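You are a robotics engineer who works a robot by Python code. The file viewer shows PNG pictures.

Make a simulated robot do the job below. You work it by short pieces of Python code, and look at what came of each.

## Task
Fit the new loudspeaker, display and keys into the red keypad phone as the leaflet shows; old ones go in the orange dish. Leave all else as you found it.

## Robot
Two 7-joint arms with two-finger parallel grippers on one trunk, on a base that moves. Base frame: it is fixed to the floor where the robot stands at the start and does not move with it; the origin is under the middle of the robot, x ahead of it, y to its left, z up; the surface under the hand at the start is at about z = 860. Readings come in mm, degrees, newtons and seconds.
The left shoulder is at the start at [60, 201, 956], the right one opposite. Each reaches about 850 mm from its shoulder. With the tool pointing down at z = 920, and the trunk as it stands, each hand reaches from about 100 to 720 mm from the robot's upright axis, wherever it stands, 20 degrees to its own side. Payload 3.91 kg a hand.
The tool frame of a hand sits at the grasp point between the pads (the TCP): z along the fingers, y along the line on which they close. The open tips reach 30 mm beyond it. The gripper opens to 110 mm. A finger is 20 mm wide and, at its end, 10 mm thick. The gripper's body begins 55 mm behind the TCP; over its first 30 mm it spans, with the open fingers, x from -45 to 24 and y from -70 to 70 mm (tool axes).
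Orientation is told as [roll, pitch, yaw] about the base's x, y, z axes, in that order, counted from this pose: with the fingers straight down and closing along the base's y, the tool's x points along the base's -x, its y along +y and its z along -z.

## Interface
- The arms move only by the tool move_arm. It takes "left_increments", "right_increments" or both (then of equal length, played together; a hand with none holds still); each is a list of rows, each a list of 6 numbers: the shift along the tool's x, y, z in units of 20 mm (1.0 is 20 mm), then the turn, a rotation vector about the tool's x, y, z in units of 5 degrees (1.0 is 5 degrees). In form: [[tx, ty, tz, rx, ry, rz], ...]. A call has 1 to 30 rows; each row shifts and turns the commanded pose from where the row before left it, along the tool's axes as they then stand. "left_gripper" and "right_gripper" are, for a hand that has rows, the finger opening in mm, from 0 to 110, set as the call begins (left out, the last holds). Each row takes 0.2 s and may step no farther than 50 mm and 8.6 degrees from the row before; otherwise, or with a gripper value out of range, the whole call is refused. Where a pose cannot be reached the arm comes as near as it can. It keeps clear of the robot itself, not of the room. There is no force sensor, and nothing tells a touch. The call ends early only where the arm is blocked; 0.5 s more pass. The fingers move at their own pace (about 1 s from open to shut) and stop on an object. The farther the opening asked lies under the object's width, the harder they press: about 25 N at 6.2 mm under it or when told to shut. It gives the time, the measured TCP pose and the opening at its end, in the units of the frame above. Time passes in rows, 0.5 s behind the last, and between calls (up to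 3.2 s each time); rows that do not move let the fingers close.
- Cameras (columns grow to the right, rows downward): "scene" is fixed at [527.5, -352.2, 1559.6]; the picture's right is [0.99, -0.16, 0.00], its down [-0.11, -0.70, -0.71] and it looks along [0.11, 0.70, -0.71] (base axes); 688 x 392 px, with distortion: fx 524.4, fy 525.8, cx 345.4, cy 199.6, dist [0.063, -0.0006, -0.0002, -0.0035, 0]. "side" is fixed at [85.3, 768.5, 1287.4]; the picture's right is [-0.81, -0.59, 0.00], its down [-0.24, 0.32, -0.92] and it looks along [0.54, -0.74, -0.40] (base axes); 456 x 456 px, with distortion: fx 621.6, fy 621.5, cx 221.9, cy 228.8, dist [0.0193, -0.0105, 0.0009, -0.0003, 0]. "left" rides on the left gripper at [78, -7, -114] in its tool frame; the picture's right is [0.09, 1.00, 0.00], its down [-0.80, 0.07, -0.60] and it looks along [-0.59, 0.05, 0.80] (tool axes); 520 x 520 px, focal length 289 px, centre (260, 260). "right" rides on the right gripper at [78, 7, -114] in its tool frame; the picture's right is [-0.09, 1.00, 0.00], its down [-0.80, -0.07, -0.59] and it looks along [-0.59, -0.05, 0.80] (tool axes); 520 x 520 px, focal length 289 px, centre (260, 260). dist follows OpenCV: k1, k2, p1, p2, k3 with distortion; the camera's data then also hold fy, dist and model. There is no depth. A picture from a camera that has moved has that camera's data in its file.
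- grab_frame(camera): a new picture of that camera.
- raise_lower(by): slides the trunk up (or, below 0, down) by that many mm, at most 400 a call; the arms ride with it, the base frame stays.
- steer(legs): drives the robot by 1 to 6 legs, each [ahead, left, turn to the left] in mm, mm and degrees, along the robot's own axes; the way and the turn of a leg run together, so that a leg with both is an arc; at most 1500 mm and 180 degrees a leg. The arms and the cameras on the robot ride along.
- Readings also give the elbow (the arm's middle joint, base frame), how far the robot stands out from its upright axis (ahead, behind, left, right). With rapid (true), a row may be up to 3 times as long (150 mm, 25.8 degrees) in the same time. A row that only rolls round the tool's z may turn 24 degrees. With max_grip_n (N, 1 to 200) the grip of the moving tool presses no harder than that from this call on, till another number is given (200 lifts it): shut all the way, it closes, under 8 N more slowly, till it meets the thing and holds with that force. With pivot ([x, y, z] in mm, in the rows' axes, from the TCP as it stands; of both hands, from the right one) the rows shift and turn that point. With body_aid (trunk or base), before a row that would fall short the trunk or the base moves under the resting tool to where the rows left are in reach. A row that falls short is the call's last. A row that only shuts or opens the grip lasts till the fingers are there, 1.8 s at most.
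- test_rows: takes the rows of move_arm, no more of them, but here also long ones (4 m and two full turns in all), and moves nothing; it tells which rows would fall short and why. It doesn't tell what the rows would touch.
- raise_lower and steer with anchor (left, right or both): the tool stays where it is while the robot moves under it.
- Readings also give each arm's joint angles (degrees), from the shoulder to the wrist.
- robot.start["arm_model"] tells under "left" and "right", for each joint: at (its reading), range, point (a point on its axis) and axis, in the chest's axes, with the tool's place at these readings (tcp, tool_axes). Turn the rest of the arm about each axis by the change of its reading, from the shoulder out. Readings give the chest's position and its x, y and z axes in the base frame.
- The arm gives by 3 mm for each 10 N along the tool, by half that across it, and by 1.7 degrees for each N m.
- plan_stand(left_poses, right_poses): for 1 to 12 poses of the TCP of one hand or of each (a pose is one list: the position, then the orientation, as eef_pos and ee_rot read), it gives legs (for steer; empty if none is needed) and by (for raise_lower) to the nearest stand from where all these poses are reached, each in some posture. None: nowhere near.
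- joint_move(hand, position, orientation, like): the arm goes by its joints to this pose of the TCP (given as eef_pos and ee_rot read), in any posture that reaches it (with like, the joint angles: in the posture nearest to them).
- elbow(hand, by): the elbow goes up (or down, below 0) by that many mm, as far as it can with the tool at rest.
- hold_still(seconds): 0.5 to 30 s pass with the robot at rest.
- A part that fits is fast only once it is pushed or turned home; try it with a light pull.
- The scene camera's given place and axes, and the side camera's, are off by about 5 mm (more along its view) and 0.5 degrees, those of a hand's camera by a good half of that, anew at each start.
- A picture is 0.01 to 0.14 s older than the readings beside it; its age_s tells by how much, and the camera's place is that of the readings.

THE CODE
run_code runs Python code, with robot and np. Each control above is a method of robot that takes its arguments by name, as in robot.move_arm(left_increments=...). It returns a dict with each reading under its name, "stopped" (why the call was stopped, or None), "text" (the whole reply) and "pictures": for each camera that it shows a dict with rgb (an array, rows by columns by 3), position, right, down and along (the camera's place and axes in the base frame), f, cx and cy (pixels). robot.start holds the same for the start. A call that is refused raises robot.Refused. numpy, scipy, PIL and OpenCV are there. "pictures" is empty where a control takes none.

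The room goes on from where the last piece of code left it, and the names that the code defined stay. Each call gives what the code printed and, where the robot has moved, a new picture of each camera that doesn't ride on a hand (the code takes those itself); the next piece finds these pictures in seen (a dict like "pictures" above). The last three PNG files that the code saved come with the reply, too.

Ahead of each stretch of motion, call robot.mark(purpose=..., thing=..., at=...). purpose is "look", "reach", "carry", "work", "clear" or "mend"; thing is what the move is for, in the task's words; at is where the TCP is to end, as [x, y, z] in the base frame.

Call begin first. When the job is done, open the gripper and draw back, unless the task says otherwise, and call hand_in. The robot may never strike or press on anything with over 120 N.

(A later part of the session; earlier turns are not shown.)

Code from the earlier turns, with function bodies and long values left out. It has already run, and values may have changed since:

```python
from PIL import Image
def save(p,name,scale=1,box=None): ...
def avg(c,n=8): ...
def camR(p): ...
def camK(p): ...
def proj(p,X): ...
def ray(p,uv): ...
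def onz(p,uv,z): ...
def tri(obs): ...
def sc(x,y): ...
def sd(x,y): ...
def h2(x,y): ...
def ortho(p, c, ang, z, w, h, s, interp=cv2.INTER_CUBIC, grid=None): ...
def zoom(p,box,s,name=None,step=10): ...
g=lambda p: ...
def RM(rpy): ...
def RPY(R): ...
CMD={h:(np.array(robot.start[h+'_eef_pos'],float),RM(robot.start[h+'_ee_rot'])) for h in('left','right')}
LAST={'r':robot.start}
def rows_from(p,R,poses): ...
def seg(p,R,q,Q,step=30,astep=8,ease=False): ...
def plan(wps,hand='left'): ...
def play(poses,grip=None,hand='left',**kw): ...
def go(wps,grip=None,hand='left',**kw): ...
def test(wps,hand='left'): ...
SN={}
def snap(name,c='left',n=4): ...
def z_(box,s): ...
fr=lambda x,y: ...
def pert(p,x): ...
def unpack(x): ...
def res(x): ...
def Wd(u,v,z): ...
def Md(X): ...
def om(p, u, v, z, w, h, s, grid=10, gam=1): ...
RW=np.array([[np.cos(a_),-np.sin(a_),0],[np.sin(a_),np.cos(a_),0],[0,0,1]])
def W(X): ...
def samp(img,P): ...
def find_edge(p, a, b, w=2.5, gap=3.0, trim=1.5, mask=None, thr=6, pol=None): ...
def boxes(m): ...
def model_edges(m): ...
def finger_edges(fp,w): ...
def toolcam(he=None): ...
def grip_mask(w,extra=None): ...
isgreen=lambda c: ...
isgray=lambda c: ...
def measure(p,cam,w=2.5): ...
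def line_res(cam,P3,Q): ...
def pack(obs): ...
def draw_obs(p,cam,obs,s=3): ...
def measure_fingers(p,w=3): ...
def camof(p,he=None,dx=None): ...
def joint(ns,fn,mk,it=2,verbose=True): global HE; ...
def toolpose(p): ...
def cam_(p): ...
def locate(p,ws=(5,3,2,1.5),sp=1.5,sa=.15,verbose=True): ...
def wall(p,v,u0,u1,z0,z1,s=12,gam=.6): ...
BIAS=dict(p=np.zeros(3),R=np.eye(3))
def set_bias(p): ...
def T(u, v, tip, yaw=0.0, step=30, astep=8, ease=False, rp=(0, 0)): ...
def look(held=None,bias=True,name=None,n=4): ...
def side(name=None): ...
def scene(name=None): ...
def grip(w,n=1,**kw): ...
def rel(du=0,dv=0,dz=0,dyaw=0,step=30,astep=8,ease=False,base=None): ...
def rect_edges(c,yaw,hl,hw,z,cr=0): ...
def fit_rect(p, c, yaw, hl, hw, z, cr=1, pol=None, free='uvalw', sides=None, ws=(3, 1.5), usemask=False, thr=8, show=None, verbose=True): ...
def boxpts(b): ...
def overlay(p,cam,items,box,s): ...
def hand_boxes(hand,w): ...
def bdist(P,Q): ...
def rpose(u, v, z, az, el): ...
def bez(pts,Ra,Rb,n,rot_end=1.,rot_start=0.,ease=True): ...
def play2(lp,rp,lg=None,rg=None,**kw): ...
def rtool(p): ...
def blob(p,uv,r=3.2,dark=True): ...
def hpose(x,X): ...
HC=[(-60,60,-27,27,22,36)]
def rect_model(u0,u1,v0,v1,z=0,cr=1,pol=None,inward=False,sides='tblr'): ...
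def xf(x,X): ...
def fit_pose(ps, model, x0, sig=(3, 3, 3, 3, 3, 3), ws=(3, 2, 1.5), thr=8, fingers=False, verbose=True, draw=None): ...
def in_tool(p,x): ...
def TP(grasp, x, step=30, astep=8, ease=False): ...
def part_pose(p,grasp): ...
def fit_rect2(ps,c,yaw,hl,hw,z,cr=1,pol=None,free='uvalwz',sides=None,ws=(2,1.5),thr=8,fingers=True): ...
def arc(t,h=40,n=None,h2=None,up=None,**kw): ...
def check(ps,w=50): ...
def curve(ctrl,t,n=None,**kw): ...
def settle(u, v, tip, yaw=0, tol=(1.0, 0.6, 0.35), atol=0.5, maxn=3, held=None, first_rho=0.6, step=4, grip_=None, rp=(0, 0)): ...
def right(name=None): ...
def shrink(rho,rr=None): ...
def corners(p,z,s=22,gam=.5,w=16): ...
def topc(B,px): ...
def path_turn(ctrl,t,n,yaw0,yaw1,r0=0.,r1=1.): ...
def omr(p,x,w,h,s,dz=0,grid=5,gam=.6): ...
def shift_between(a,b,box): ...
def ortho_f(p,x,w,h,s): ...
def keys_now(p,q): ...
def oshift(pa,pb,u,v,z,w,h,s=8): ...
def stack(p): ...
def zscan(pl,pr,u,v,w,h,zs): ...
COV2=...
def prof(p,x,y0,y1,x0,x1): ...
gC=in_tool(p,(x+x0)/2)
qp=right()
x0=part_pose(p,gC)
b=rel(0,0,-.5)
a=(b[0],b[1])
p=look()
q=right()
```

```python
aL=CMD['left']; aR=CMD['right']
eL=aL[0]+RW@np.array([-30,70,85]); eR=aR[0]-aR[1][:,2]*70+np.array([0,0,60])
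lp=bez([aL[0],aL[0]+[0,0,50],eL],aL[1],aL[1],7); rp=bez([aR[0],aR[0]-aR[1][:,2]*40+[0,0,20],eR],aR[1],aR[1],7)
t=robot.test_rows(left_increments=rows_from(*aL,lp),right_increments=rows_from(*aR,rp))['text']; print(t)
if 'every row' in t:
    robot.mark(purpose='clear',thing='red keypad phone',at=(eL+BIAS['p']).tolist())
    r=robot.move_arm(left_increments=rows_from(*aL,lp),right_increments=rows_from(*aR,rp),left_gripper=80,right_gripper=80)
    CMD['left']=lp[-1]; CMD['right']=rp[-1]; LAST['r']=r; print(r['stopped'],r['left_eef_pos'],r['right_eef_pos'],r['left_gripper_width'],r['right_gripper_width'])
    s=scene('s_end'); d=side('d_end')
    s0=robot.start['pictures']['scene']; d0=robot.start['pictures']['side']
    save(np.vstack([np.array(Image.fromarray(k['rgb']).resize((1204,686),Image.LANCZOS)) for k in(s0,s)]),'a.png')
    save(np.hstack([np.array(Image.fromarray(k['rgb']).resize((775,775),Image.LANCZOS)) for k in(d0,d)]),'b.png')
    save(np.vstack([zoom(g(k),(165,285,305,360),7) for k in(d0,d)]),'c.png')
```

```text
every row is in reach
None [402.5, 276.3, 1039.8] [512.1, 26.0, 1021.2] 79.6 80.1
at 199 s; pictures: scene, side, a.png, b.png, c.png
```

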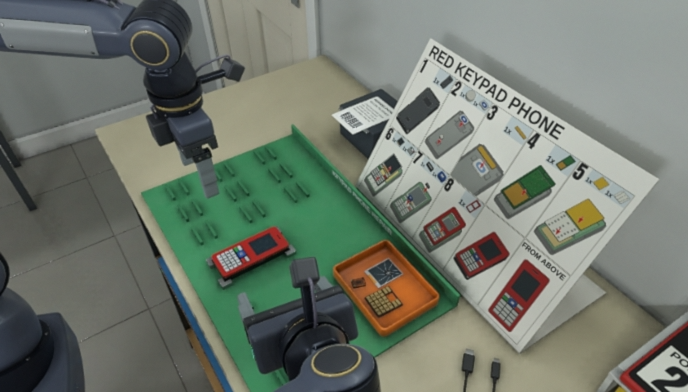

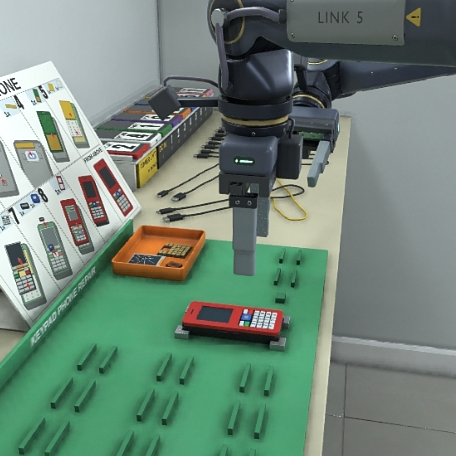

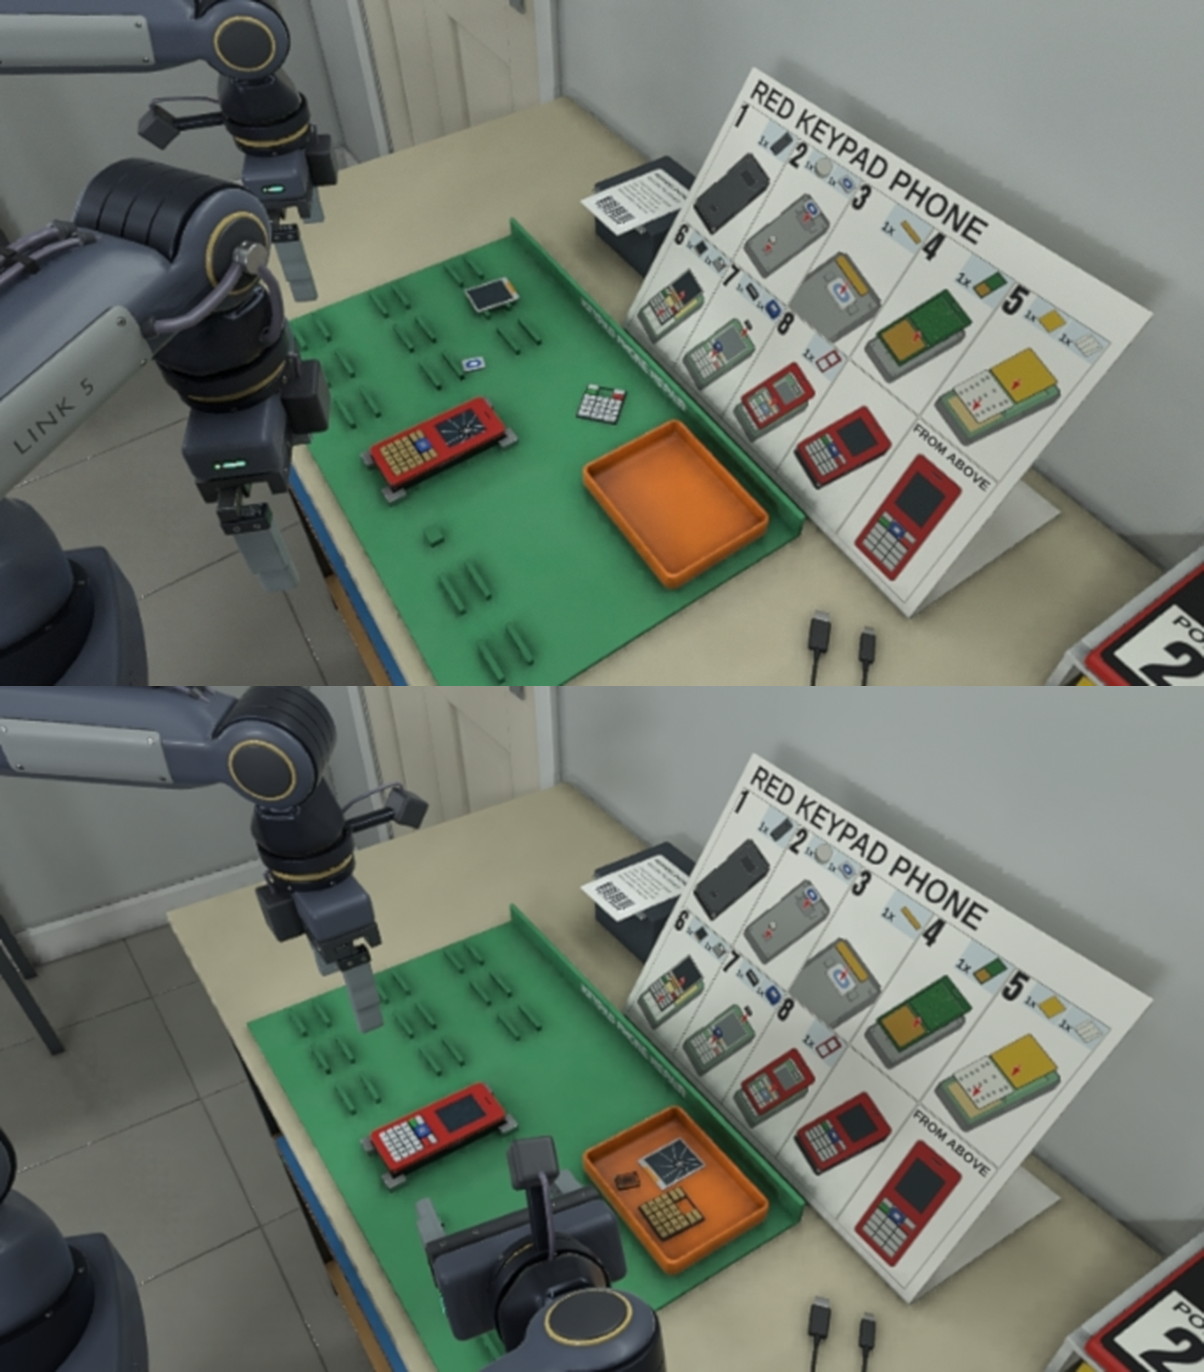

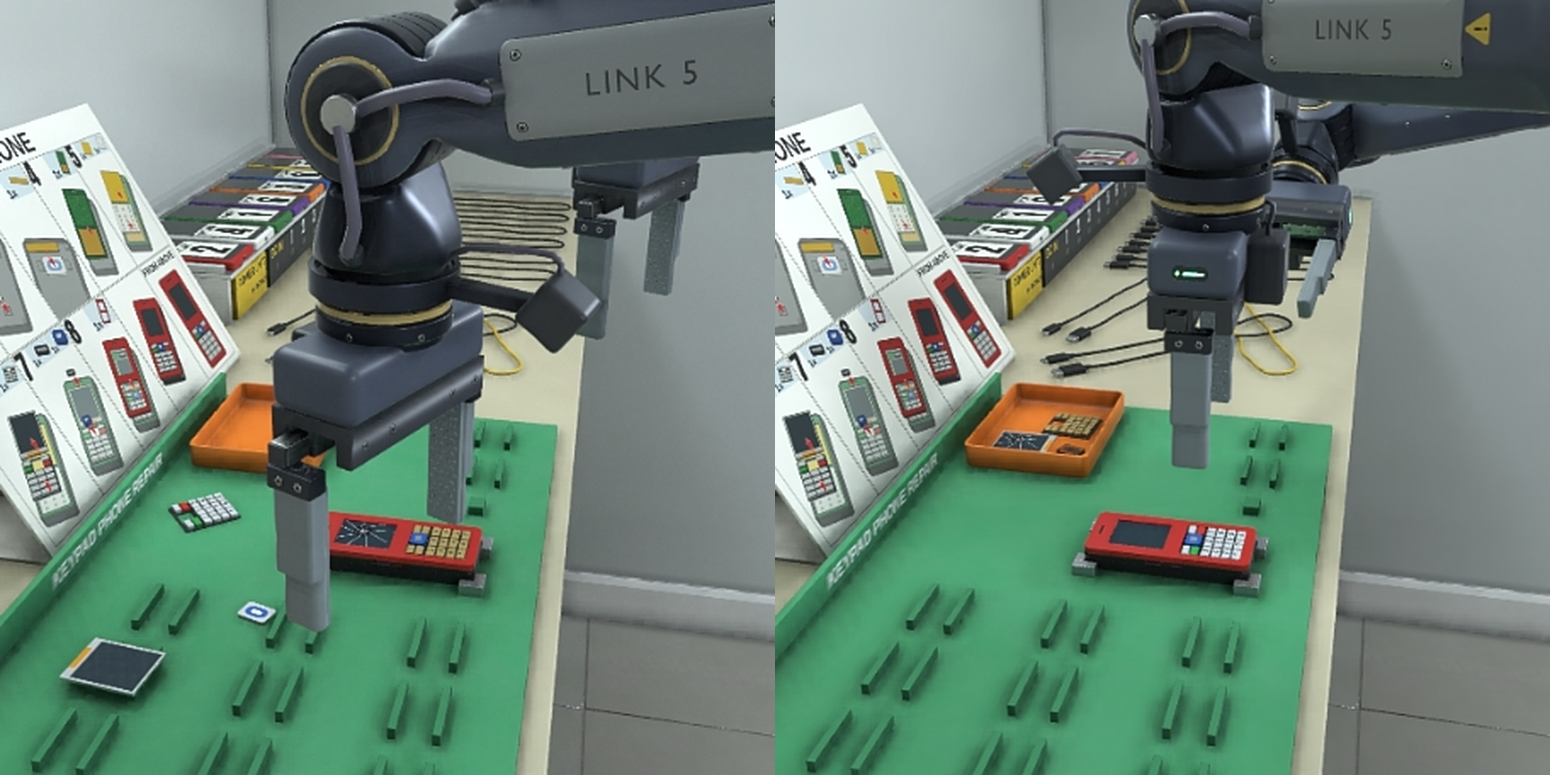

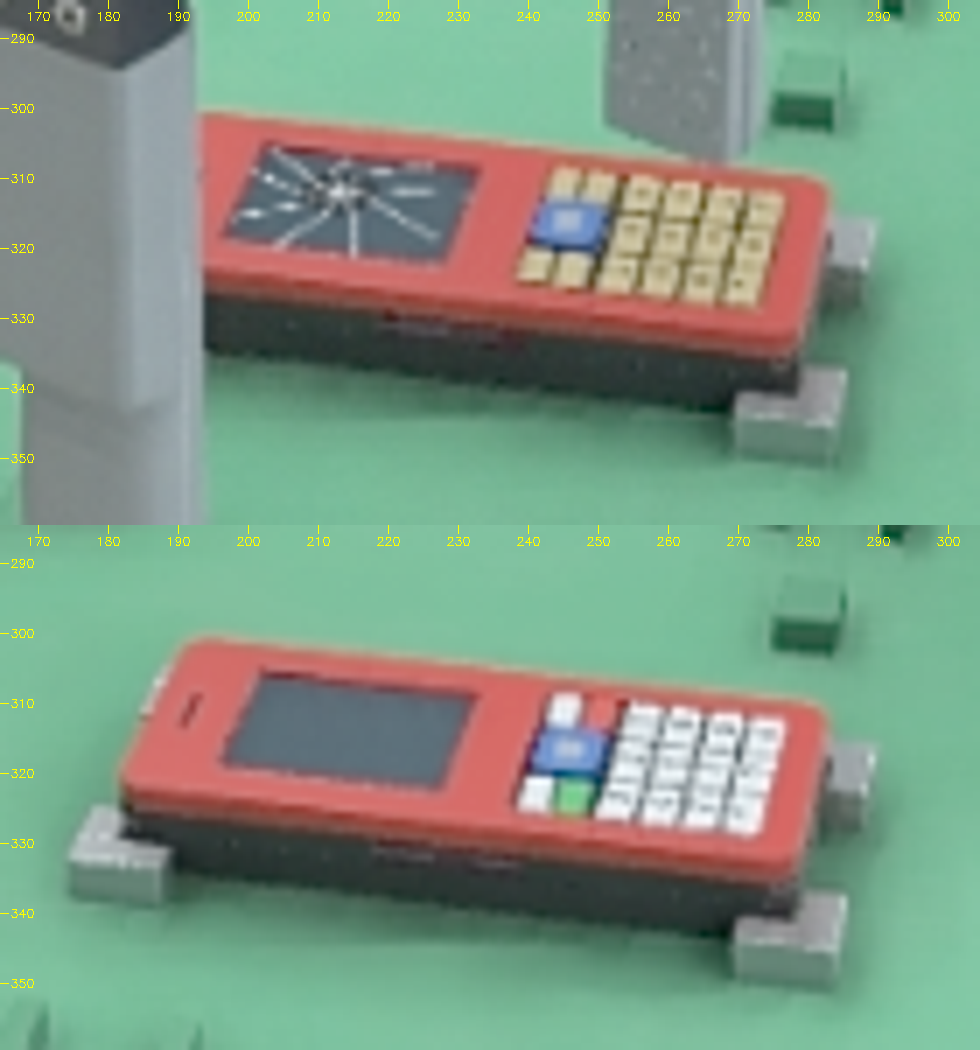

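Request:
hand_in()

```text
Handed in.
```

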